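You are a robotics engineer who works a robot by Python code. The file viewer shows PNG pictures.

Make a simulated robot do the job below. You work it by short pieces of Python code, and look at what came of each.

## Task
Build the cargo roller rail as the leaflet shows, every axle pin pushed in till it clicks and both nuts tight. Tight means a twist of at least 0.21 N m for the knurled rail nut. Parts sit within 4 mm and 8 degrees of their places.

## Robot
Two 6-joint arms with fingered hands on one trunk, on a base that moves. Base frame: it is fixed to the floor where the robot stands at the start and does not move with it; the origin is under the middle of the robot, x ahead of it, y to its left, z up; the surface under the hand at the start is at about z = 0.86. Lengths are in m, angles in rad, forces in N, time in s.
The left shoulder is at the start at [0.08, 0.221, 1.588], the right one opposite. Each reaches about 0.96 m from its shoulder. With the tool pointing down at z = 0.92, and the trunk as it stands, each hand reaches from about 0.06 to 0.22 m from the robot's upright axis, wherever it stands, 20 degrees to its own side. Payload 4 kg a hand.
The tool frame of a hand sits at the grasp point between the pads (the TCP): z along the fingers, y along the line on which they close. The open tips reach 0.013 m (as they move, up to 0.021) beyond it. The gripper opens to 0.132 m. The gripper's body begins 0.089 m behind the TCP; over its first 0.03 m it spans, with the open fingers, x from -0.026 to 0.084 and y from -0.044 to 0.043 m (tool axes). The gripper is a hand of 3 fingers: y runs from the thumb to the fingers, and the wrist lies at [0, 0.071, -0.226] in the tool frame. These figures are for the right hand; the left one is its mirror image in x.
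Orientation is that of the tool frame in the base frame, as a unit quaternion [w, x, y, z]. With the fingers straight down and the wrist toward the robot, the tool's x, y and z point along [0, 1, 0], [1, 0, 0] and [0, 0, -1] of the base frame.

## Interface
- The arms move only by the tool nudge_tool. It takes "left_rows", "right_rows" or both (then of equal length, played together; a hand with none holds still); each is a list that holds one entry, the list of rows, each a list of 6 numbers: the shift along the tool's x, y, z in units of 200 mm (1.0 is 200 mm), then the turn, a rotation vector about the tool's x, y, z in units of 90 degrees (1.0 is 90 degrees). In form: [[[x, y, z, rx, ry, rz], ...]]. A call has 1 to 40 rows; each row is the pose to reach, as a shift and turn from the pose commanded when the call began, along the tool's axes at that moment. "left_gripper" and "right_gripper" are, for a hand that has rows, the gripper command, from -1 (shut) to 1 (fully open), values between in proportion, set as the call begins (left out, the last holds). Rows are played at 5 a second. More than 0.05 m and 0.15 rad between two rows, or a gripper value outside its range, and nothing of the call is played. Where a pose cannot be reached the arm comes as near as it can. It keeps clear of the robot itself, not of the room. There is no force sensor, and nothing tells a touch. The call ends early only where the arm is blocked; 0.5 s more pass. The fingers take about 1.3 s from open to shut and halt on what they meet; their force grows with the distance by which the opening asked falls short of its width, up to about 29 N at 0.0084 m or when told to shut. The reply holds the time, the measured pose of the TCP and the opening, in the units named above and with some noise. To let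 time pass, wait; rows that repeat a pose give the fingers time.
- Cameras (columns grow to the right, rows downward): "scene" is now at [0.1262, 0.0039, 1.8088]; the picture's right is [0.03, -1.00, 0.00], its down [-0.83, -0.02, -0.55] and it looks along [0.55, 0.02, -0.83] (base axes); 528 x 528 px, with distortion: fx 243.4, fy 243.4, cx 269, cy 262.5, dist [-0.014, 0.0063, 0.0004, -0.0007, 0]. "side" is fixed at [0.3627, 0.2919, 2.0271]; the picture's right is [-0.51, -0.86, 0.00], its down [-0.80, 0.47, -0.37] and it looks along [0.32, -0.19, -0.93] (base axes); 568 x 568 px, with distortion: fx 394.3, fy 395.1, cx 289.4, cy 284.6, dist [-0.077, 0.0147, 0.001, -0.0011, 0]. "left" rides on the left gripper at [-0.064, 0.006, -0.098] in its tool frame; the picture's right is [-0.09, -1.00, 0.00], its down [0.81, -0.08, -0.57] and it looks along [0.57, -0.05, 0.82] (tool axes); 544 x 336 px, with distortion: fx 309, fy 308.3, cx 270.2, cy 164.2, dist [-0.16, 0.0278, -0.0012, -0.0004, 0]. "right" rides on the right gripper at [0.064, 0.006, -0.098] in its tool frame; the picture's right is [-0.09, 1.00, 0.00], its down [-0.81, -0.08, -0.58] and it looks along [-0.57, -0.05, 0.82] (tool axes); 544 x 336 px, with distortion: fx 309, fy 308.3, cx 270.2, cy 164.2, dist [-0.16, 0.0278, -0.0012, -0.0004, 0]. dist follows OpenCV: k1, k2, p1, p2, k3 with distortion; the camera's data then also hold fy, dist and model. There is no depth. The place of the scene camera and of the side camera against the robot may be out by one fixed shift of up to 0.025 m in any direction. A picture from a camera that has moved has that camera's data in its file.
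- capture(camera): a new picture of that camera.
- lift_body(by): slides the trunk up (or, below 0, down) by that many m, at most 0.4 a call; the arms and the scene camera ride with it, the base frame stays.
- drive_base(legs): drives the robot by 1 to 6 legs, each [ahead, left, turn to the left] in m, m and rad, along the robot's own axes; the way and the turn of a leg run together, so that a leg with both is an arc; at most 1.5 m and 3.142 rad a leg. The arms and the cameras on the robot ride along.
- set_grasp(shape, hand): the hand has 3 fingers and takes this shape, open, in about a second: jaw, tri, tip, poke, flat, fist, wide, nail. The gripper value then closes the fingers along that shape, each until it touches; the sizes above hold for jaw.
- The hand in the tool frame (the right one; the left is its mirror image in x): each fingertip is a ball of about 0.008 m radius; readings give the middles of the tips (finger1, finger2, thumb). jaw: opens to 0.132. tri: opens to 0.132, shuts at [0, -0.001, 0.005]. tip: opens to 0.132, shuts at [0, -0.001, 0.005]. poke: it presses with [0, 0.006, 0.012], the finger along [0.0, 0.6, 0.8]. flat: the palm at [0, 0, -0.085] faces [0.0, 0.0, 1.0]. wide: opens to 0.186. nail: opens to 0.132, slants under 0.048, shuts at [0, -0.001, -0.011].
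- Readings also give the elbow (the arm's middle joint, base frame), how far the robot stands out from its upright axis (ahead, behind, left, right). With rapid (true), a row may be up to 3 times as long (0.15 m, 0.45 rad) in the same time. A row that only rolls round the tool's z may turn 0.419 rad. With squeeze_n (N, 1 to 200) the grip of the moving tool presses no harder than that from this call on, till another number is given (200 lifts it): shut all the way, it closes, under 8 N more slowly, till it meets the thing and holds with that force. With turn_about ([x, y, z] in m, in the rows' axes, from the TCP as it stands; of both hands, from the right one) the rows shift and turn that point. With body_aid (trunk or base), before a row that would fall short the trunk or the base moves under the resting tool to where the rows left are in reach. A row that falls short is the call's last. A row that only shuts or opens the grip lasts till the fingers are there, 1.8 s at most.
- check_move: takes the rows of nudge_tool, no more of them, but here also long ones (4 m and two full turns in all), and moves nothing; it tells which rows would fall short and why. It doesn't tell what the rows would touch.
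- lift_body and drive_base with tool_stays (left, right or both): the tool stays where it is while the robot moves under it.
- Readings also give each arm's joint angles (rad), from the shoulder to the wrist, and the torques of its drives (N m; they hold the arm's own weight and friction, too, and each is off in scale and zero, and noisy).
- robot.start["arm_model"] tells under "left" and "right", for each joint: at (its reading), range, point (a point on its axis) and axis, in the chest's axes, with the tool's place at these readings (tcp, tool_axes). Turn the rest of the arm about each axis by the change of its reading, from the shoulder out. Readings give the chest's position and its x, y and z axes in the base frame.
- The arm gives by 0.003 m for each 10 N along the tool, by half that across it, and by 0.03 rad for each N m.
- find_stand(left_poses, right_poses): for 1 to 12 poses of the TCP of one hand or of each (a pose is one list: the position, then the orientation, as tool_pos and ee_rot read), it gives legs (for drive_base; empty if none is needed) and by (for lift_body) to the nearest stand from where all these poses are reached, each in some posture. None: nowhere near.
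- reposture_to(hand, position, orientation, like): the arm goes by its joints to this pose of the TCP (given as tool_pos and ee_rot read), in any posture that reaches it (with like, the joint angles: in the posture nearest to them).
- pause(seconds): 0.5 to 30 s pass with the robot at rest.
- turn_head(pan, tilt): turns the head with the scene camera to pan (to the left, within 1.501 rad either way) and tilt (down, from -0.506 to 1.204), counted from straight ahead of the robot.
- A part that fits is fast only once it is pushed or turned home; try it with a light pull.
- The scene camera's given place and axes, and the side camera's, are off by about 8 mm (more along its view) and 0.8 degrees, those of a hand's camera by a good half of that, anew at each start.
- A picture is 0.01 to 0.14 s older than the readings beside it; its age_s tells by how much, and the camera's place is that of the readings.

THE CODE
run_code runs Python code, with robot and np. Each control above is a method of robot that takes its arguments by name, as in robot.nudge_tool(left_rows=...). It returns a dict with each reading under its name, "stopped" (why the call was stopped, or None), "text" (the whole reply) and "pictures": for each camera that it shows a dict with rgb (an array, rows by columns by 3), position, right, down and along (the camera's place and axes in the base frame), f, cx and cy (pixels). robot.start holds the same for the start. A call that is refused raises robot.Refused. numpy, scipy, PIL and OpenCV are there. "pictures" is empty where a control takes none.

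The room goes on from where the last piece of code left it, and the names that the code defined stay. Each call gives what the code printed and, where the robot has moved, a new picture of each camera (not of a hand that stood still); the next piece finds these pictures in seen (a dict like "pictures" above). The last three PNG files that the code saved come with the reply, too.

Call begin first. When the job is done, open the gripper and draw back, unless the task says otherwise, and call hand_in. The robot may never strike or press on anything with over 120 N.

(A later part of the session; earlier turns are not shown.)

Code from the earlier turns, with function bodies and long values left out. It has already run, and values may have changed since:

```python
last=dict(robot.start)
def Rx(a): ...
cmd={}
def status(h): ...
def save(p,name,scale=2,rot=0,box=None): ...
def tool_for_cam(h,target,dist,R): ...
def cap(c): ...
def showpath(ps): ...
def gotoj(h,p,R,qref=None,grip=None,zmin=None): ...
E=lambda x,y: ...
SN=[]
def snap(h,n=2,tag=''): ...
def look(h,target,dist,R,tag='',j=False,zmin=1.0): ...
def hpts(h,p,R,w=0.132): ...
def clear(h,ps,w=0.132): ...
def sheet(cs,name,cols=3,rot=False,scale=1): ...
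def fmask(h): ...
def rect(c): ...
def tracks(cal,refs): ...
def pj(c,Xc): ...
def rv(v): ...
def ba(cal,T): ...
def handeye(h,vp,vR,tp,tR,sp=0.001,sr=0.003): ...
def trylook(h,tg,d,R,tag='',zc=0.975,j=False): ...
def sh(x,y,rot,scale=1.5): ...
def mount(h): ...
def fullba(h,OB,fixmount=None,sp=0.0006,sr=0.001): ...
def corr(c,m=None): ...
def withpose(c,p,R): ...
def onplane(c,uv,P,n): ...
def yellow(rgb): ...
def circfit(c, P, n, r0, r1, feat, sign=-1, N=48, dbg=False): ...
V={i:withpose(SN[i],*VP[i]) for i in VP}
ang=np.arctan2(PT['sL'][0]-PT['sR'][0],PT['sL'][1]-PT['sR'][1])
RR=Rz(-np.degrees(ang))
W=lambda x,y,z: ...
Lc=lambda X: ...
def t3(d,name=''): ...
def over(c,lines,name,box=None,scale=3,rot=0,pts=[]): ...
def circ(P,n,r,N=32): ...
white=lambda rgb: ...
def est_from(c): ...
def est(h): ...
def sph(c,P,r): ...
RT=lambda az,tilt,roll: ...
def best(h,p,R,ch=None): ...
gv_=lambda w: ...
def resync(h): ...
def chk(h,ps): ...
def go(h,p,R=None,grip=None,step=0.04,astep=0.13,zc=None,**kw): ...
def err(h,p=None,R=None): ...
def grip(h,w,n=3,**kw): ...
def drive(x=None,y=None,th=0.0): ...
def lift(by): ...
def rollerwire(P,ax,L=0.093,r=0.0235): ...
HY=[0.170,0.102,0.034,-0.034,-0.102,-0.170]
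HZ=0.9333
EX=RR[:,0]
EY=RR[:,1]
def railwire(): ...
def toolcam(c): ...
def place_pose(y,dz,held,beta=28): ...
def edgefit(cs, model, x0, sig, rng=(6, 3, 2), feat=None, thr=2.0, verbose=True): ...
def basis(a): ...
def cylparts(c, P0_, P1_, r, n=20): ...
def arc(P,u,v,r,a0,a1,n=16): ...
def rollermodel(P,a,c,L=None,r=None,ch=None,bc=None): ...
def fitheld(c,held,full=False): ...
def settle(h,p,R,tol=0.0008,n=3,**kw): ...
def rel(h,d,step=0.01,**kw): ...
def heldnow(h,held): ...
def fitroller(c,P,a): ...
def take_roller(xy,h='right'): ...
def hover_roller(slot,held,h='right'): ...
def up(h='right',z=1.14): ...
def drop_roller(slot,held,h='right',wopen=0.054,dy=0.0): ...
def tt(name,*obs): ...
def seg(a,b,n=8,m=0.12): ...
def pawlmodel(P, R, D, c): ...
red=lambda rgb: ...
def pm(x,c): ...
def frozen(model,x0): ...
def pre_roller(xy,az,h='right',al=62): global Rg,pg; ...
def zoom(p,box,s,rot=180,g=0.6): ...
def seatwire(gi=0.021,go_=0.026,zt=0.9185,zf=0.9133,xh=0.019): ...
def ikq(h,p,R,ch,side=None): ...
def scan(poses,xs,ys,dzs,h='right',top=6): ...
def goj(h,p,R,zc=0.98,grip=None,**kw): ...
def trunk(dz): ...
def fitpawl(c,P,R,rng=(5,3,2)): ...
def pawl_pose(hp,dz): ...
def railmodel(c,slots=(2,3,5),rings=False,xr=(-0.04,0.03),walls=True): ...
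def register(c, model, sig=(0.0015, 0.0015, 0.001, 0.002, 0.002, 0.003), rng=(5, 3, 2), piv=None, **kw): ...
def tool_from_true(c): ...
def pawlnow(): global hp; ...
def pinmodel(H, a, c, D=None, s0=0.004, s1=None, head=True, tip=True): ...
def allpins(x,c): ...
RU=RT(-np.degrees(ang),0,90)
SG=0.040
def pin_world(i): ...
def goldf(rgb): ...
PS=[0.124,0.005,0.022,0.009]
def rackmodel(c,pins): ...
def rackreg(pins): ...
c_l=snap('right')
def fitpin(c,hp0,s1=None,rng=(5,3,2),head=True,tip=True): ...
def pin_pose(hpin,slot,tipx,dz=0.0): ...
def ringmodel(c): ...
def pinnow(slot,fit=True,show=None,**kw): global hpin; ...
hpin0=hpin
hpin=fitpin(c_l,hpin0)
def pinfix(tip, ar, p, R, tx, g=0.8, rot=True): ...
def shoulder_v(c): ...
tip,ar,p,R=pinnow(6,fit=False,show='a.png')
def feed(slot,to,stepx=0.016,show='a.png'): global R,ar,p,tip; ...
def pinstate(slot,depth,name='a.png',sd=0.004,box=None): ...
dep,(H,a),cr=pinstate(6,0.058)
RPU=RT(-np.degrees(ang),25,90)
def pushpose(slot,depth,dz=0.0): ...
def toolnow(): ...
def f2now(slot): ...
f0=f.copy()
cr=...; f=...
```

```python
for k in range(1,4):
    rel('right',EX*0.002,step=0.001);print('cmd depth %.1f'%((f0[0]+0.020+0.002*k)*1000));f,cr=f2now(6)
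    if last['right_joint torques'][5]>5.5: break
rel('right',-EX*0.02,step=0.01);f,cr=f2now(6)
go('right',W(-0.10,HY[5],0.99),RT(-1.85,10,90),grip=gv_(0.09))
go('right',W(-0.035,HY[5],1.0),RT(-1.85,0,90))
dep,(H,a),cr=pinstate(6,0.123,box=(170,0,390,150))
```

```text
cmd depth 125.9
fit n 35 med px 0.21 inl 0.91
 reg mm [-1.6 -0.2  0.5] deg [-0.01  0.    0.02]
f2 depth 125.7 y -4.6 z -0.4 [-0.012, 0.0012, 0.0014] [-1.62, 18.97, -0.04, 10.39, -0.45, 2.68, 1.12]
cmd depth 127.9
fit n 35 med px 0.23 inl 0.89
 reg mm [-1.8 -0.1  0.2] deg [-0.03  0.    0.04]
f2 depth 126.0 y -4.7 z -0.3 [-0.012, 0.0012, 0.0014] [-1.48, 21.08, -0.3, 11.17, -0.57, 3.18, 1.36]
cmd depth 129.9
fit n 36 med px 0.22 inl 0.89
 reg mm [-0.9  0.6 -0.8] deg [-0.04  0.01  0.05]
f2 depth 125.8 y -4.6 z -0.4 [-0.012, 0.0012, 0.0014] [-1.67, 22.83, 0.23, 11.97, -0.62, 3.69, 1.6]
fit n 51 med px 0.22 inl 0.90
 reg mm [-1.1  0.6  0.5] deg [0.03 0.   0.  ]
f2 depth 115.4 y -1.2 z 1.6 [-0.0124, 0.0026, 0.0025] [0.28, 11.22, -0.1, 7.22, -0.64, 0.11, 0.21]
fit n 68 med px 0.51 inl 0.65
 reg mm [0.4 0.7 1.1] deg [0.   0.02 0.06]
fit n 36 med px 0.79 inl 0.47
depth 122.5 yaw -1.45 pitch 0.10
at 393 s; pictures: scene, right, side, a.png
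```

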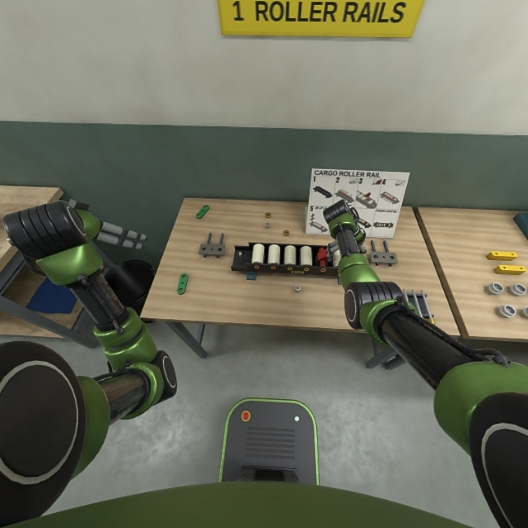

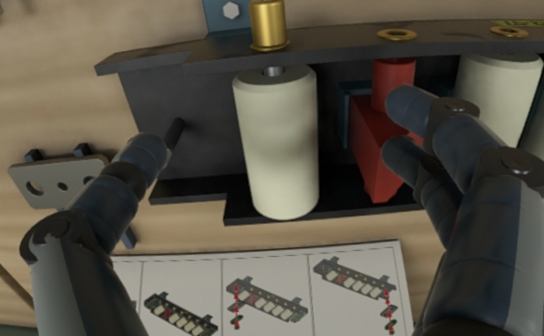

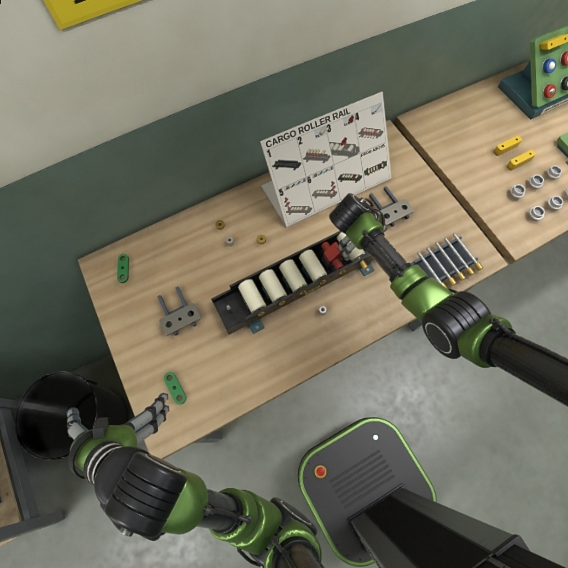

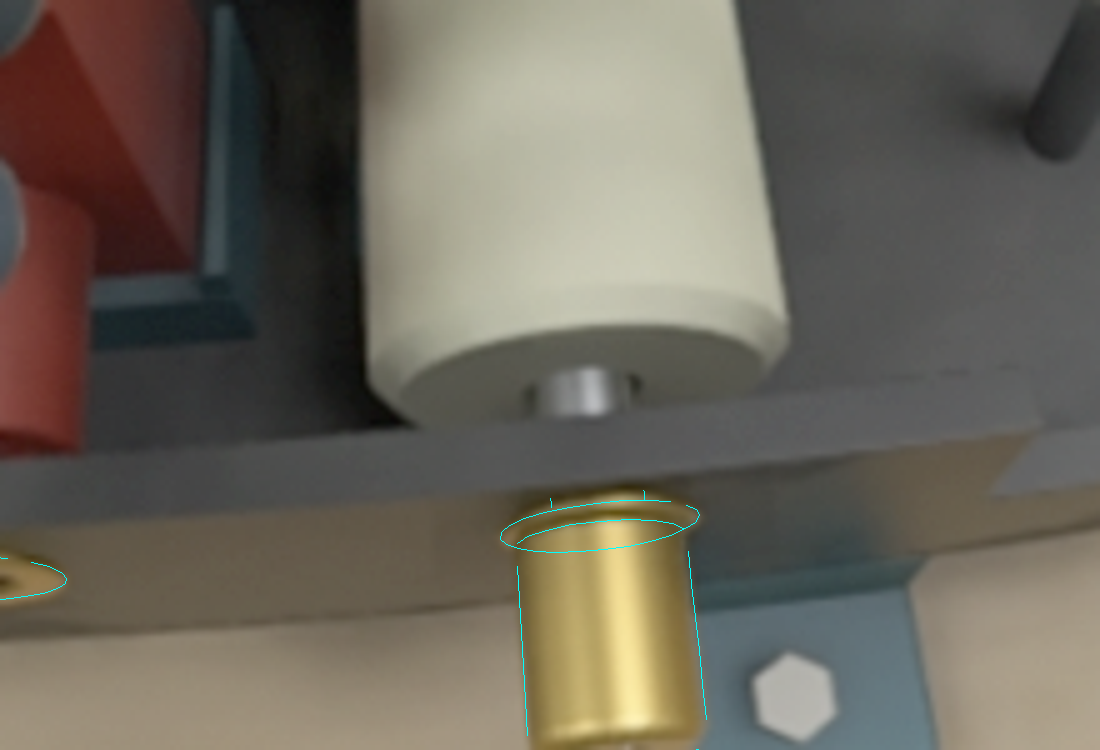

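```python
def rollerx(cr,k):
    m=lambda x,c:rollermodel(W(x[0],HY[k],HZ),-EX,c)[2:4]+rollermodel(W(x[0],HY[k],HZ),-EX,c)[5:]
    x=edgefit([cr],m,[0],[.005],rng=(8,4,2));return x[0],m(x,cr)
c=corr(SN[-1]);xx,Ls=rollerx(c,5);print('roller 6 x',xx)
over(c,Ls+railwire(),'a.png',(130,0,420,250),4,1)
go('right',W(-0.005,HY[5],1.0),RT(-1.85,-8,90));c=corr(snap('right'));print(Lc(c['position']))
over(c,[],'b.png',(190,0,370,130),7,1)
```

```text
fit n 27 med px 0.87 inl 0.41
roller 6 x -0.00026636765681313057
Traceback (most recent call last):
  File "code68", line 7, in <module>
    go('right',W(-0.005,HY[5],1.0),RT(-1.85,-8,90));c=corr(snap('right'));print(Lc(c['position']))
    ~~^^^^^^^^^^^^^^^^^^^^^^^^^^^^^^^^^^^^^^^^^^^^^
  File "code23", line 8, in go
    if me>0.002: raise Exception('not feasible %.4f %s'%(me,q))
                 ^^^^^^^^^^^^^^^^^^^^^^^^^^^^^^^^^^^^^^^^^^^^^^
Exception: not feasible 0.0225 [-0.0496  0.8589  0.      0.4775 -0.6712 -1.5301 -1.4619]
at 393 s; pictures: a.png
```

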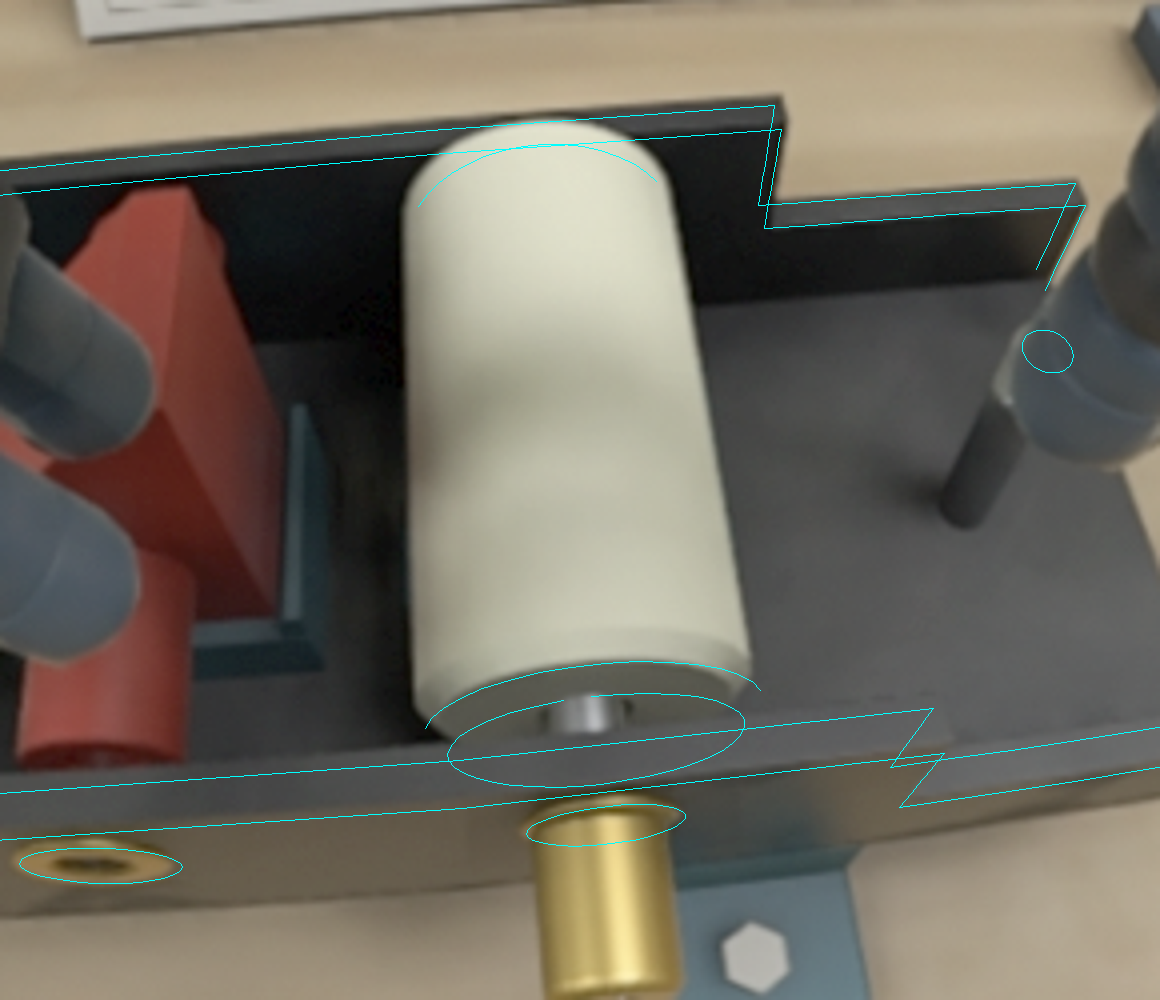

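```python
def wallmodel(x,c):
    xo,xi,zt,zl,ys,ye,xc=x[:7];L=[]
    for s in(-1,1):
        for xx in(xo,xi):
            L.append(seg(W(xc+s*xx,-ys,zt),W(xc+s*xx,ys,zt),50,0.02))
            for t in(-1,1): L.append(seg(W(xc+s*xx,t*ys,zl),W(xc+s*xx,t*ye,zl),10))
    for t in(-1,1):
        for xx in(xi,-xo):
            L.append(seg(W(xc+xx,t*ys,zl),W(xc+xx,t*ys,zt),6));L.append(seg(W(xc+xx,t*ye,0.895),W(xc+xx,t*ye,zl),6))
    return L
wv=[V[i] for i in(12,13,14,15,16,20,21,22,23,24)]
WM=edgefit(wv,wallmodel,[0.056,0.050,0.951,0.922,0.214,0.28,0],[.002]*7,rng=(2.5,2,1.5),thr=1.2);print(WM)
c=register(corr(SN[-1]),lambda c:wallmodel(WM,c)+ringmodel(c),rng=(4,2,2))
m=lambda x,c:rollermodel(W(x[0],HY[5],HZ),-EX,c)[2:4]+rollermodel(W(x[0],HY[5],HZ),-EX,c)[5:]
x=edgefit([c],m,[0.003],[.005],rng=(3,2,2));print('roller x',x)
over(c,wallmodel(WM,c)+m(x,c),'a.png',(130,0,420,250),4,1);over(V[21],wallmodel(WM,c),'b.png',(150,50,450,300),4)
```

```text
fit n 1844 med px 0.25 inl 0.88
[0.058  0.0509 0.9488 0.9203 0.2142 0.2792 0.0003]
fit n 205 med px 0.30 inl 0.76
 reg mm [0.3 0.7 1. ] deg [-0.01 -0.04 -0.13]
fit n 53 med px 0.24 inl 0.83
roller x [0.0037]
at 393 s; pictures: a.png, b.png
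```

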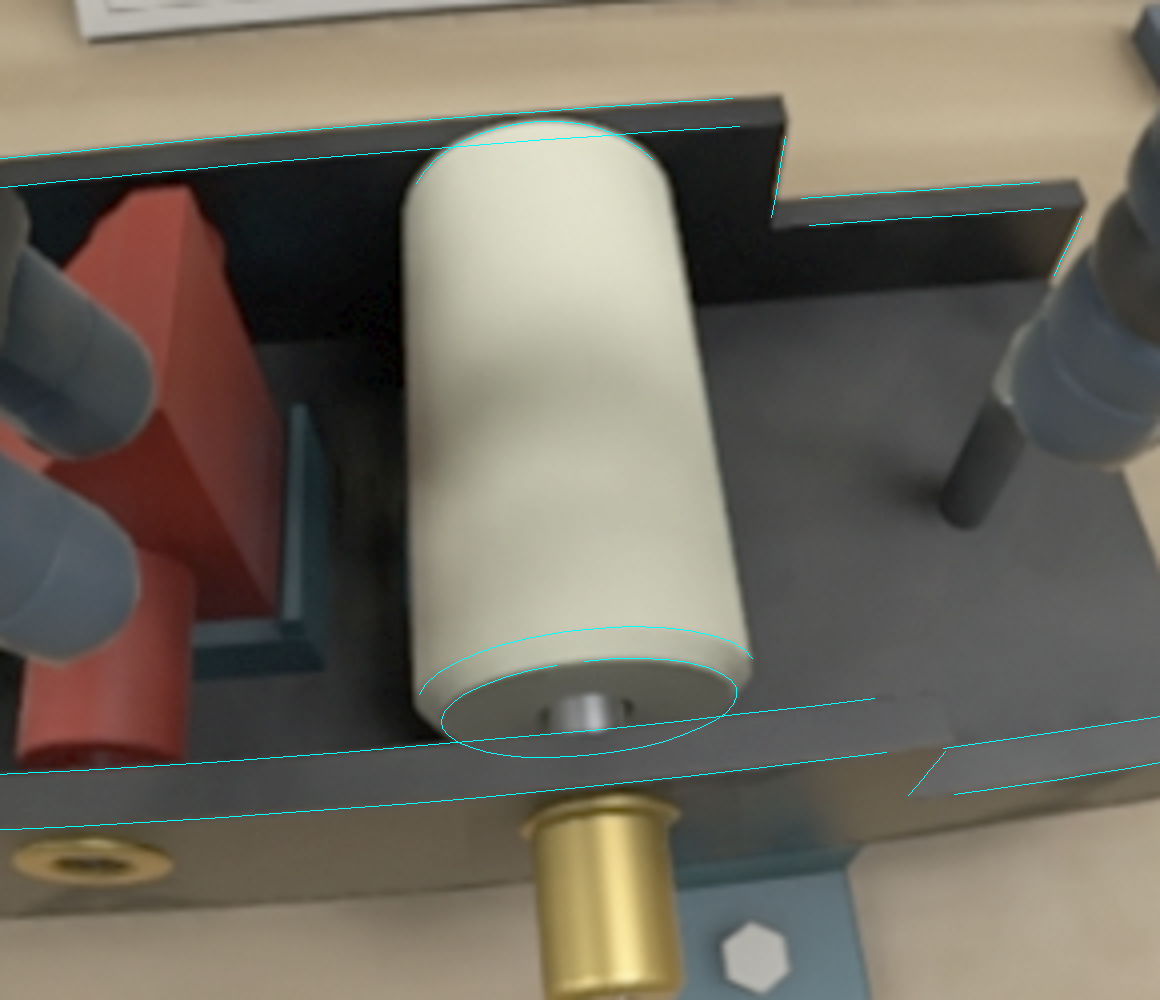

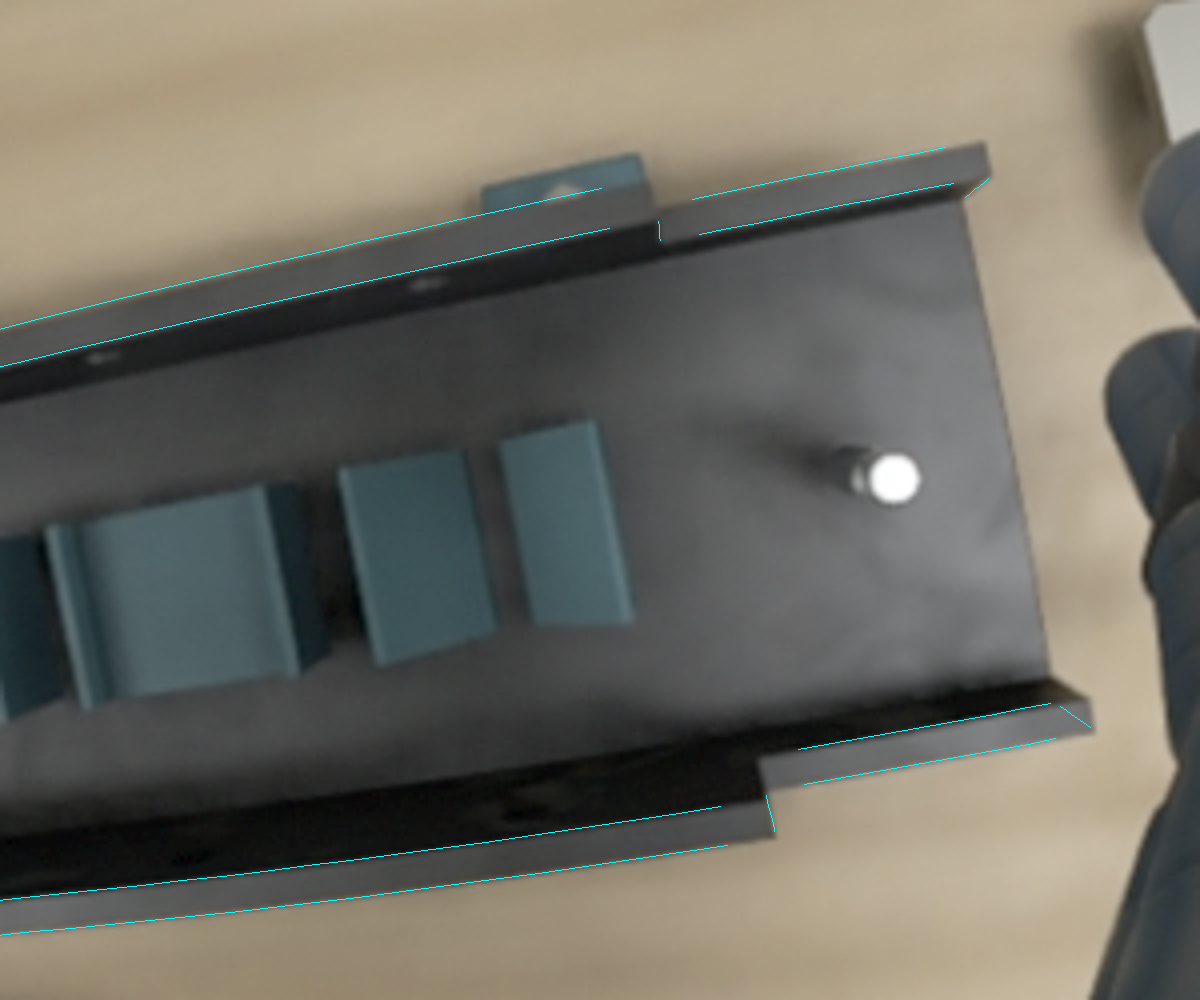

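```python
def pushpose(slot,depth,dz=0.0):
    f2=np.array([-0.012,0.0045,0.003])
    return W(-0.0585-(PS[0]-depth)-PS[2]-0.008,HY[slot-1],HZ+dz)-RPU@f2
go('right',W(-0.11,HY[5],0.99),RT(-1.85,12,90),grip=-1);grip('right',0,5);resync('right')
go('right',pushpose(6,0.115),RPU,step=0.02);f,cr=f2now(6)
rel('right',EX*(0.130-f[0])-EY*(f[1]+0.002)-[0,0,f[2]],step=0.003);f,cr=f2now(6)
for k in range(6):
    rel('right',EX*0.004,step=0.002);f,cr=f2now(6)
    if last['right_joint torques'][5]>6.3: break
save(cr,'a.png',2.5,180)
rel('right',-EX*0.035,step=0.01);f,cr=f2now(6)
```

```text
fit n 46 med px 0.19 inl 0.98
 reg mm [-0.9  0.3  0.9] deg [-0.07  0.    0.04]
f2 depth 117.7 y 1.7 z 2.6 [-0.013, 0.0041, 0.0038] [-0.12, 10.27, -0.03, 7.39, -0.69, 0.12, 0.21]
fit n 36 med px 0.15 inl 0.92
 reg mm [-0.5  0.2  1.3] deg [-0.02  0.    0.03]
f2 depth 125.7 y -0.3 z -0.3 [-0.013, 0.0041, 0.0038] [1.32, 16.01, -0.08, 9.07, -1.15, 1.38, 0.78]
fit n 37 med px 0.22 inl 0.92
 reg mm [-2.1  1.6  0.7] deg [-0.    0.    0.01]
f2 depth 125.8 y -0.0 z -1.0 [-0.0126, 0.0041, 0.0038] [1.92, 19.25, 0.1, 10.58, -1.47, 2.72, 1.42]
fit n 36 med px 0.21 inl 0.92
 reg mm [-1.4  1.4  1.6] deg [ 0.02 -0.   -0.02]
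f2 depth 125.7 y 0.1 z -1.3 [-0.0126, 0.0041, 0.0038] [1.78, 23.64, 0.28, 11.9, -1.88, 3.88, 1.97]
fit n 37 med px 0.11 inl 0.95
 reg mm [-0.4  1.5 -0.1] deg [-0.01  0.    0.02]
f2 depth 124.3 y -0.2 z -1.2 [-0.0113, 0.0033, 0.0026] [1.94, 27.93, -0.08, 13.26, -2.17, 5.15, 2.67]
fit n 37 med px 0.16 inl 0.95
 reg mm [-1.1  0.9  0.5] deg [0.   0.   0.01]
f2 depth 125.7 y 1.0 z -1.4 [-0.0122, 0.0044, 0.0027] [2.89, 32.83, 0.1, 15.83, -2.5, 6.59, 3.32]
fit n 51 med px 0.23 inl 0.92
 reg mm [-2.  -0.4  0.3] deg [-0.04  0.    0.05]
f2 depth 109.1 y -1.2 z -0.9 [-0.0119, 0.0045, 0.0035] [0.35, 10.59, -0.21, 6.94, -0.6, 0.07, 0.16]
at 403 s; pictures: scene, right, side, a.png
```

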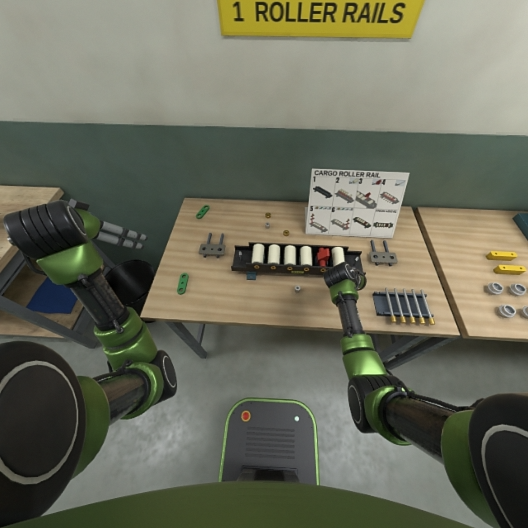

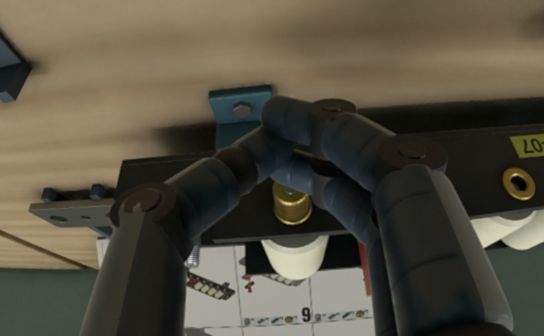

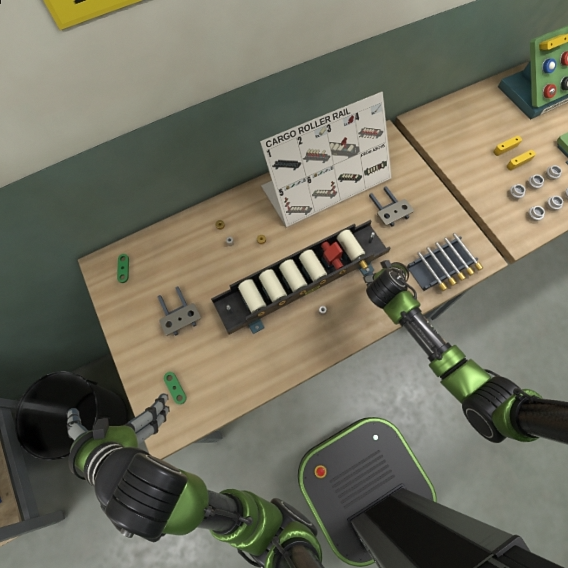

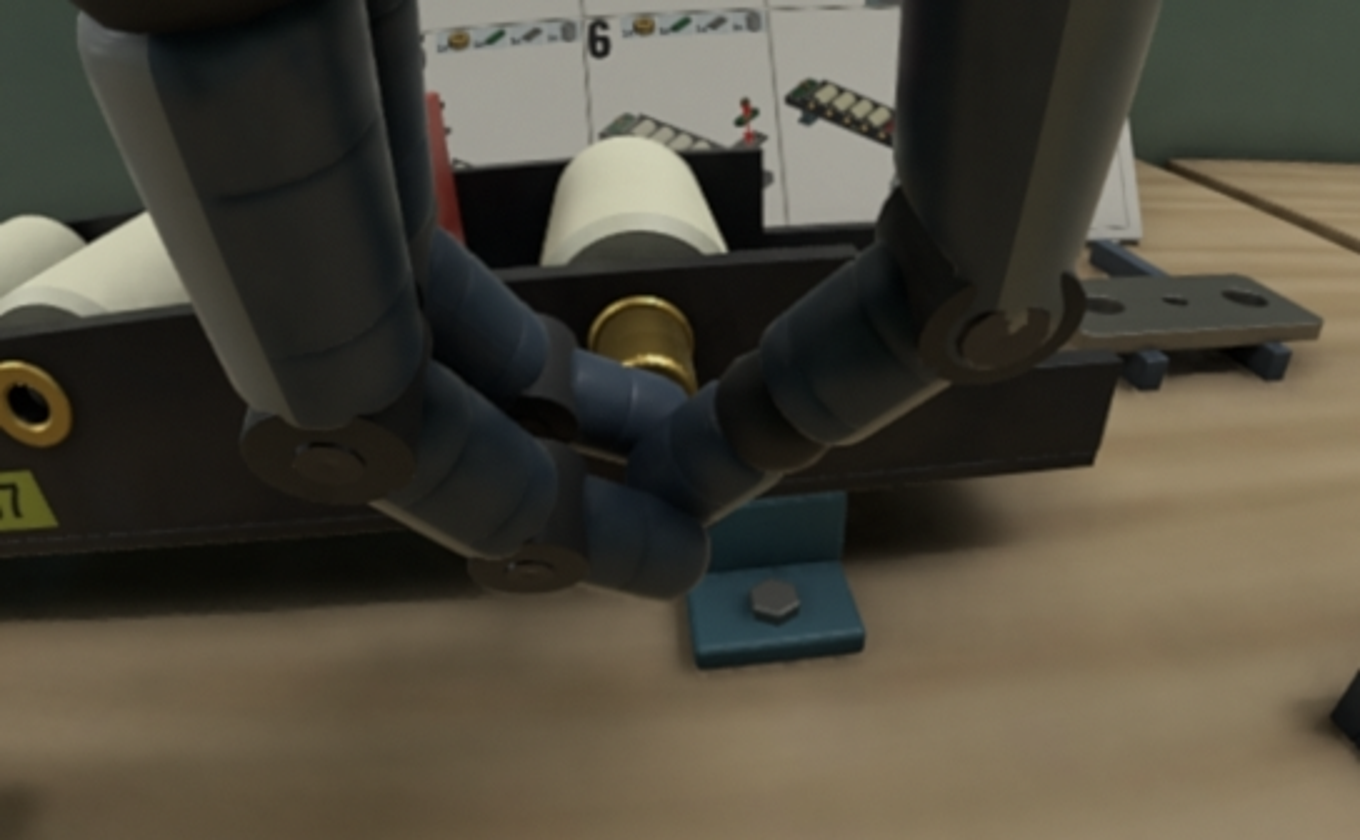

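```python
def get_pin(i):
    global hpin,hpin0
    H,a=pin_world(i);pg=H+a*SG+[0,0,0.0047];pins=list(range(i,min(6,i+3)))
    go('right',np.r_[cmd['right'][0][:2]-[0.03,0],1.01],RT(-1.85,12,95),grip=gv_(0.024))
    b=last['robot x, y, heading'];by=max(0.0,H[1]+0.43)
    if abs(b[1]-by)>0.07: drive(0.03,by)
    go('right',pg+[0,0,0.10],RU);resync('right')
    go('right',pg+[0,0,0.04],RU,step=0.03);cr,(p,R)=rackreg(pins);print(p-pg)
    rel('right',pg+[0,0,0.012]-p,step=0.015,grip=gv_(0.020));cr,(p,R)=rackreg(pins);print(p-pg)
    assert np.abs((p-pg)[:2]).max()<0.003
    rel('right',(pg-p)*[0.7,0.7,1],step=0.006);cr,(p,R)=rackreg(pins);print(p-pg)
    if abs((p-pg)[2])>0.0009: rel('right',(pg-p)*0.8,step=0.006);cr,(p,R)=rackreg(pins);print(p-pg)
    hpin0=(R.T@(H-p),R.T@a);print(hpin0)
    w=grip('right',0,4,squeeze_n=15);print('w',w);assert 0.003<w<0.010
    rel('right',[0,0,0.02],step=0.007);rel('right',[0,0,0.04],step=0.015)
    hpin=fitpin(snap('right'),hpin0)
def aim_pin(slot):
    global tip,ar,p,R
    rel('right',[0,0,0.03],step=0.03)
    b=last['robot x, y, heading'];by=W(0,HY[slot-1],0)[1]+0.28
    if abs(b[1]-by)>0.04: drive(0.03,by)
    pp,Rp=pin_pose(hpin,slot,-0.0585-0.024)
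    go('right',pp+[-0.01,0,0.02],Rp);resync('right');go('right',pp,Rp,step=0.01)
    tip,ar,p,R=pinnow(slot)
    pinfix(tip,ar,p,R,-0.020);tip,ar,p,R=pinnow(slot)
    pinfix(tip,ar,p,R,-0.016,g=0.6);tip,ar,p,R=pinnow(slot)
    pinfix(tip,ar,p,R,-0.008,g=0.6,rot=False);tip,ar,p,R=pinnow(slot,fit=False)
    pinfix(tip,ar,p,R,-0.004,g=0.5,rot=False);tip,ar,p,R=pinnow(slot,fit=False,show='a.png')
get_pin(1);aim_pin(5)
```

```text
fit n 135 med px 0.24 inl 0.84
 reg mm [-2.  -0.6 -1.7] deg [ 0.01 -0.39 -0.01]
[0.0008 0.0029 0.0411]
fit n 166 med px 0.25 inl 0.83
 reg mm [-0.4 -0.8 -0. ] deg [ 0.01 -0.32  0.1 ]
[-0.0008 -0.0004  0.0107]
fit n 132 med px 0.78 inl 0.48
 reg mm [ 0.9  4.2 -2.5] deg [-1.59 -0.72 -1.55]
[-0.0008 -0.0021  0.0014]
fit n 165 med px 0.25 inl 0.78
 reg mm [-0.7 -0.5  0.5] deg [ 0.03 -0.18 -0.03]
[ 0.0014  0.0017 -0.0014]
(array([ 0.0413, -0.0016,  0.0035]), array([-1.    , -0.0029, -0.0046]))
w 0.0073
fit n 60 med px 0.16 inl 0.85
 pin [-0.67  1.14 -0.01] deg [-0.28 -2.27] dr [0.07 0.27]
drive None [0.0284, 0.2082, -0.019] [0.034, 0.2101, 1.5661]
fit n 66 med px 0.20 inl 0.88
 pin [-1.3   0.16 -0.03] deg [-0.39 -1.89] dr [0.14 0.36]
fit n 54 med px 0.24 inl 0.91
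 reg mm [-0.2  2.  -0.7] deg [0.06 0.01 0.04]
tip mm [-22.4  -0.1   0.1] yaw 0.20 pitch -0.50
fit n 66 med px 0.22 inl 0.85
 pin [-1.31  0.15 -0.03] deg [-0.4  -1.83] dr [0.13 0.33]
fit n 52 med px 0.22 inl 1.00
 reg mm [ 0.1  0.7 -0.1] deg [ 0.04  0.01 -0.  ]
tip mm [-20.5   0.4  -0.8] yaw 0.07 pitch -0.19
fit n 64 med px 0.17 inl 0.86
 pin [-1.38  0.16 -0.04] deg [-0.38 -2.27] dr [0.12 0.39]
fit n 53 med px 0.20 inl 0.96
 reg mm [0.8 0.6 0.7] deg [0.01 0.   0.03]
tip mm [-15.2   0.    0.4] yaw 0.10 pitch 0.31
fit n 53 med px 0.23 inl 0.94
 reg mm [-0.  -0.1  1.4] deg [0.02 0.   0.09]
tip mm [-6.8 -0.1  0. ] yaw 0.18 pitch 0.29
fit n 55 med px 0.27 inl 0.96
 reg mm [-0.1  1.3  0.7] deg [0.04 0.   0.07]
tip mm [-3.7 -0.1  0.2] yaw 0.21 pitch 0.32
at 423 s; pictures: scene, right, left, side, a.png
```

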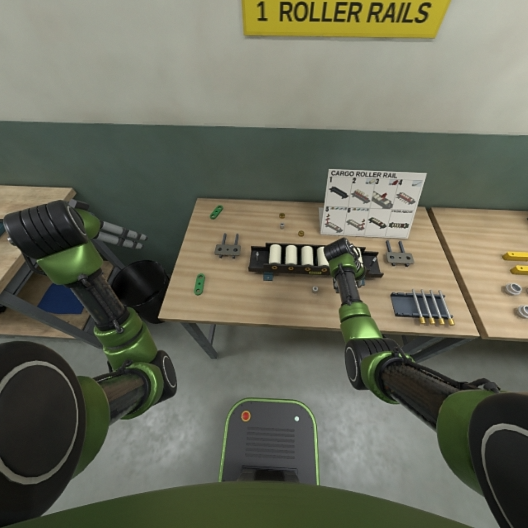

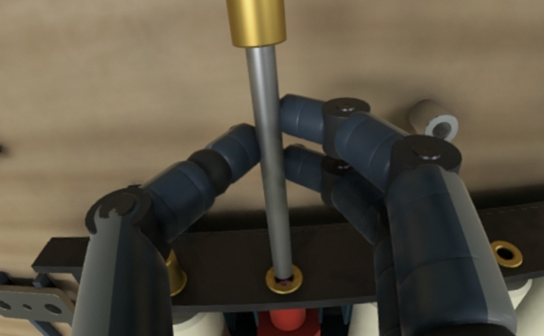

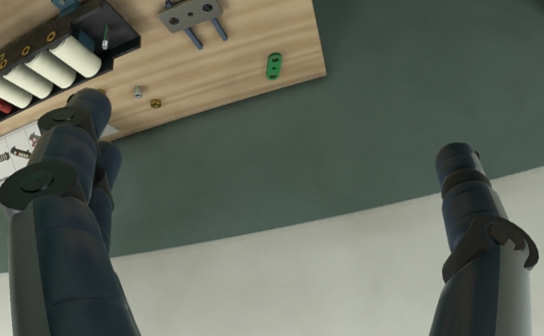

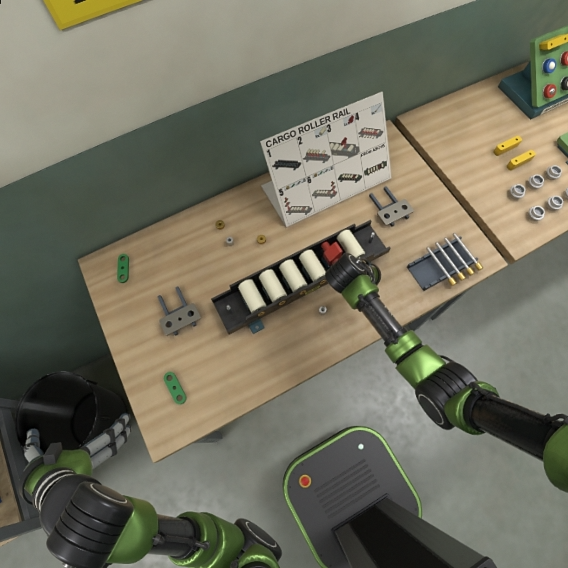

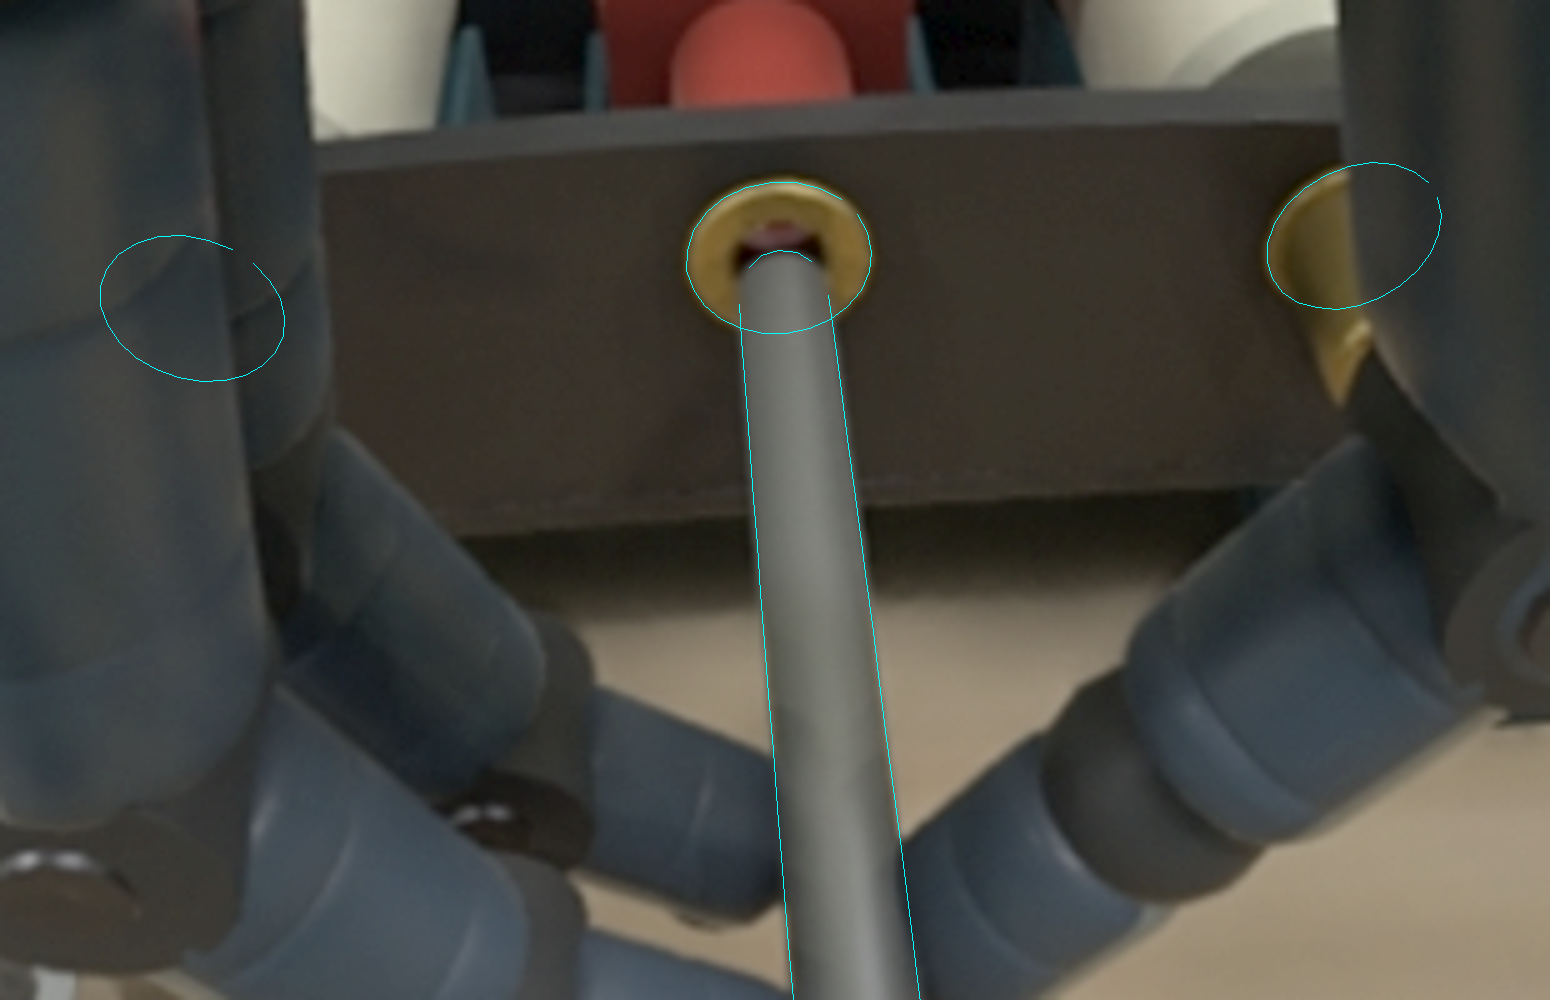

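```python
def fitpin(c,hp0,s1=None,rng=(5,3,2),head=True,tip=True):
    tc=toolcam(c);H0,a0=hp0;s=-H0[0]/a0[0];piv=H0+a0*s
    def un(x):
        a=a0+[0,x[3],x[4]];a/=np.linalg.norm(a);return piv+[0,x[1],x[2]]-a*(s+x[0]),a
    m=lambda x,c:pinmodel(*un(x),c,PS,s1=s1,head=head,tip=tip)
    x=edgefit([tc],m,[0]*5,[.0006,.001,.002,.03,.015],rng=rng,thr=1.5)
    print(' pin',np.round(x[:3]*1000,2),'deg',np.round(np.degrees(x[3:5]),2),'piv z %.1f'%((piv[2]+x[2])*1000),'tip',un(x)[0]+un(x)[1]*PS[0])
    return un(x)
print('first pin:');first=[c for c in SN if c['i']>c_l['i']][:3]
for c in first: fitpin(c,(np.array([0.0406,-0.0003,0.0044]),np.array([-1,0.0026,0.0002])))
print('this pin:',hpin[0]+hpin[1]*PS[0])
for c in SN[-5:-2]: hpin=fitpin(c,hpin0)
rel('right',-EX*0.02);tip,ar,p,R=pinnow(5)
tc=toolcam(SN[-1]);over(tc,pinmodel(*hpin,tc),'a.png',(200,0,340,300),4,1)
```

```text
first pin:
fit n 63 med px 0.26 inl 0.89
 pin [-0.54 -0.15  0.07] deg [-1.15  0.7 ] piv z 4.5 tip [-0.0839 -0.0018  0.0055]
fit n 64 med px 0.24 inl 0.91
 pin [-0.45 -0.14  0.09] deg [-1.17  1.02] piv z 4.5 tip [-0.0838 -0.0018  0.006 ]
fit n 63 med px 0.27 inl 0.90
 pin [-0.48 -0.15  0.28] deg [-1.16  1.05] piv z 4.7 tip [-0.0839 -0.0018  0.0062]
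this pin: [-0.084  -0.0024 -0.0004]
fit n 65 med px 0.23 inl 0.88
 pin [-0.32  0.32 -2.9 ] deg [-0.47 -0.39] piv z 0.4 tip [-0.083  -0.0023 -0.0005]
fit n 65 med px 0.24 inl 0.85
 pin [-0.31  0.32 -2.92] deg [-0.47 -0.31] piv z 0.4 tip [-0.083  -0.0023 -0.0004]
fit n 65 med px 0.22 inl 0.86
 pin [-0.36  0.32 -3.29] deg [-0.45 -0.86] piv z 0.0 tip [-0.083  -0.0023 -0.0016]
fit n 65 med px 0.21 inl 0.88
 pin [-0.25  0.31 -3.13] deg [-0.47 -0.35] piv z 0.2 tip [-0.0829 -0.0023 -0.0007]
fit n 55 med px 0.20 inl 0.91
 reg mm [ 0.1  0.9 -1.1] deg [0.01 0.01 0.05]
tip mm [-24.3  -0.    0.8] yaw 0.04 pitch -1.57
at 424 s; pictures: scene, right, side, a.png
```

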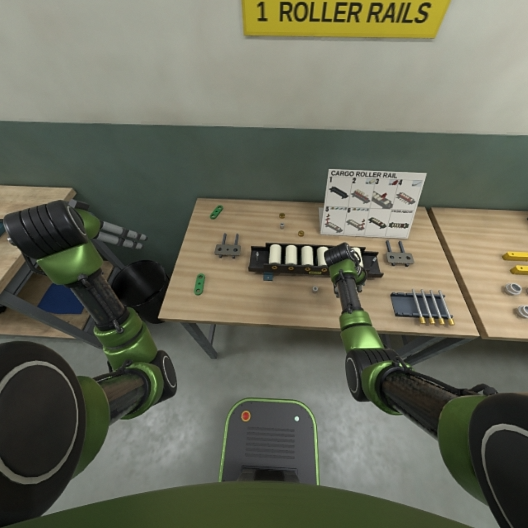

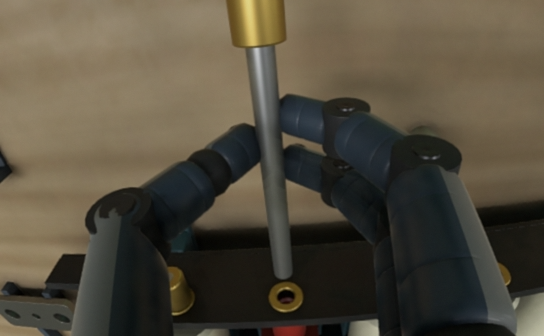

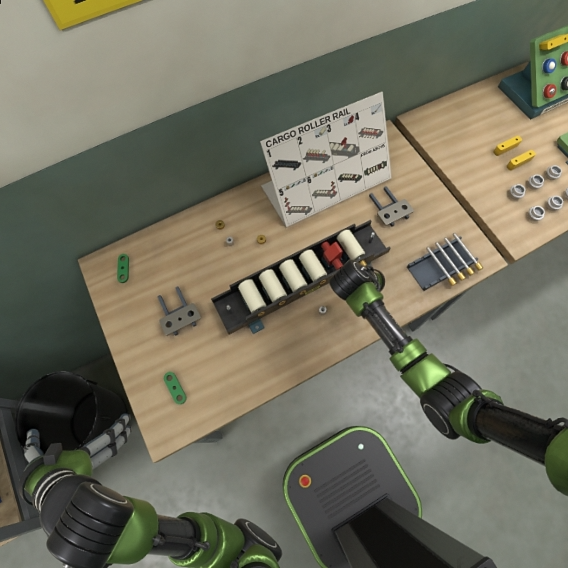

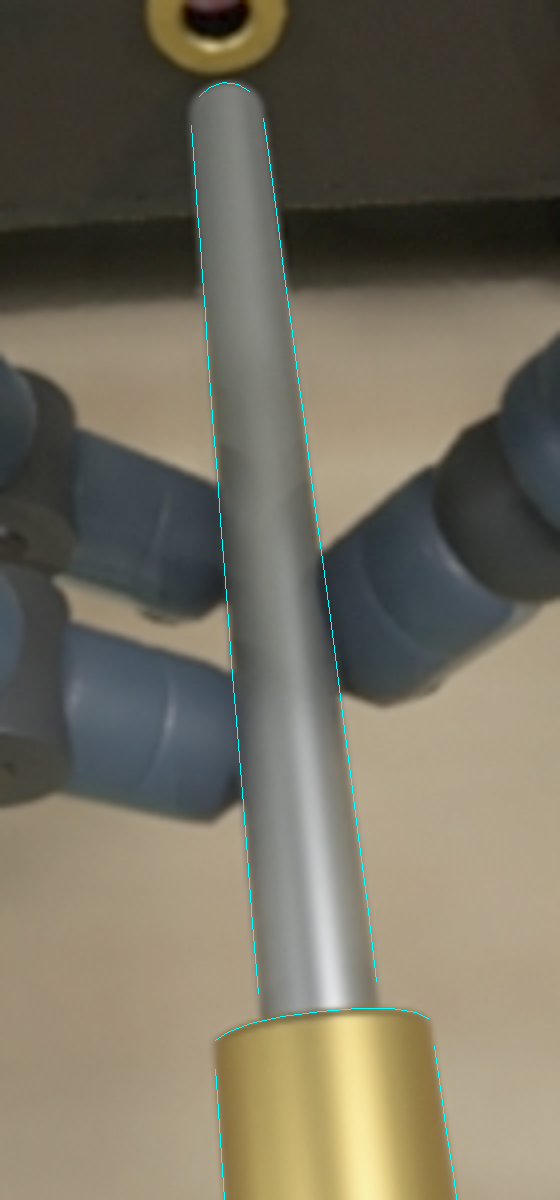

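```python
def aim2(slot):
    global tip,ar,p,R
    pinfix(tip,ar,p,R,-0.022,g=0.9);tip,ar,p,R=pinnow(slot)
    pinfix(tip,ar,p,R,-0.010,g=0.6);tip,ar,p,R=pinnow(slot,fit=False)
    pinfix(tip,ar,p,R,-0.004,g=0.5,rot=False);tip,ar,p,R=pinnow(slot,fit=False,show='a.png')
def enter(slot):
    global tip,ar,p,R
    assert abs(tip[1])<0.0012 and abs(tip[2])<0.0015
    v0=shoulder_v(SN[-1]);x0=tip[0]
    rel('right',EX*0.013-0.4*tip[1]*EY,step=0.002);tip,ar,p,R=pinnow(slot,fit=False,show='a.png');v=shoulder_v(SN[-1])
    print('slip px %.1f advance %.1f'%(v-v0,(tip[0]-x0)*1000),last['right_joint torques'])
    return v-v0>-3 and tip[0]-x0>0.009
aim2(5)
if enter(5): feed(5,0.057)
print(last['right_joint torques'])
over(corr(SN[-1]),[],'a.png',None,2.5,1)
```

```text
fit n 65 med px 0.23 inl 0.88
 pin [-0.27  0.32 -3.08] deg [-0.46 -0.37] piv z 0.2 tip [-0.083  -0.0023 -0.0007]
fit n 57 med px 0.24 inl 0.93
 reg mm [ 0.2  0.7 -0.2] deg [0.01 0.01 0.11]
tip mm [-22.7  -0.7  -0.9] yaw -0.43 pitch -0.16
fit n 55 med px 0.20 inl 0.96
 reg mm [-0.3  0.8 -0.3] deg [-0.01  0.01  0.13]
tip mm [-9.2  0.2 -0.5] yaw 0.06 pitch -0.20
fit n 58 med px 0.24 inl 0.91
 reg mm [-0.6 -0.4  0.8] deg [0.02 0.   0.04]
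tip mm [-4.7 -0.6  0.3] yaw 0.15 pitch -0.12
fit n 58 med px 0.23 inl 0.98
 reg mm [ 0.1 -0.2  0.2] deg [0.01 0.   0.04]
tip mm [8.3 0.1 0.5] yaw 0.15 pitch -0.18
slip px 0.7 advance 13.0 [0.65, 15.0, -0.14, 7.28, -0.68, -0.15, 0.1]
fit n 47 med px 0.22 inl 0.94
 reg mm [-0.1  0.7 -0.4] deg [-0.    0.01 -0.05]
tip mm [23.9  0.4 -1.1] yaw 0.17 pitch -0.27
  grip point [-0.1  0.7] slip px -0.4
fit n 40 med px 0.23 inl 0.95
 reg mm [-1.5  1.8 -0.2] deg [-0.01  0.01  0.1 ]
tip mm [40.5  0.2 -0.6] yaw 0.06 pitch -0.27
  grip point [ 0.2 -0.7] slip px 0.3
fit n 42 med px 0.23 inl 0.86
 reg mm [-0.6  0.9  0.6] deg [-0.01  0.    0.13]
tip mm [55.8  0.2 -0.2] yaw 0.14 pitch -0.18
  grip point [ 0.1 -0.2] slip px 0.6
[0.24, 18.0, 0.17, 7.35, -0.81, -0.1, 0.19]
at 431 s; pictures: scene, right, side, a.png
```

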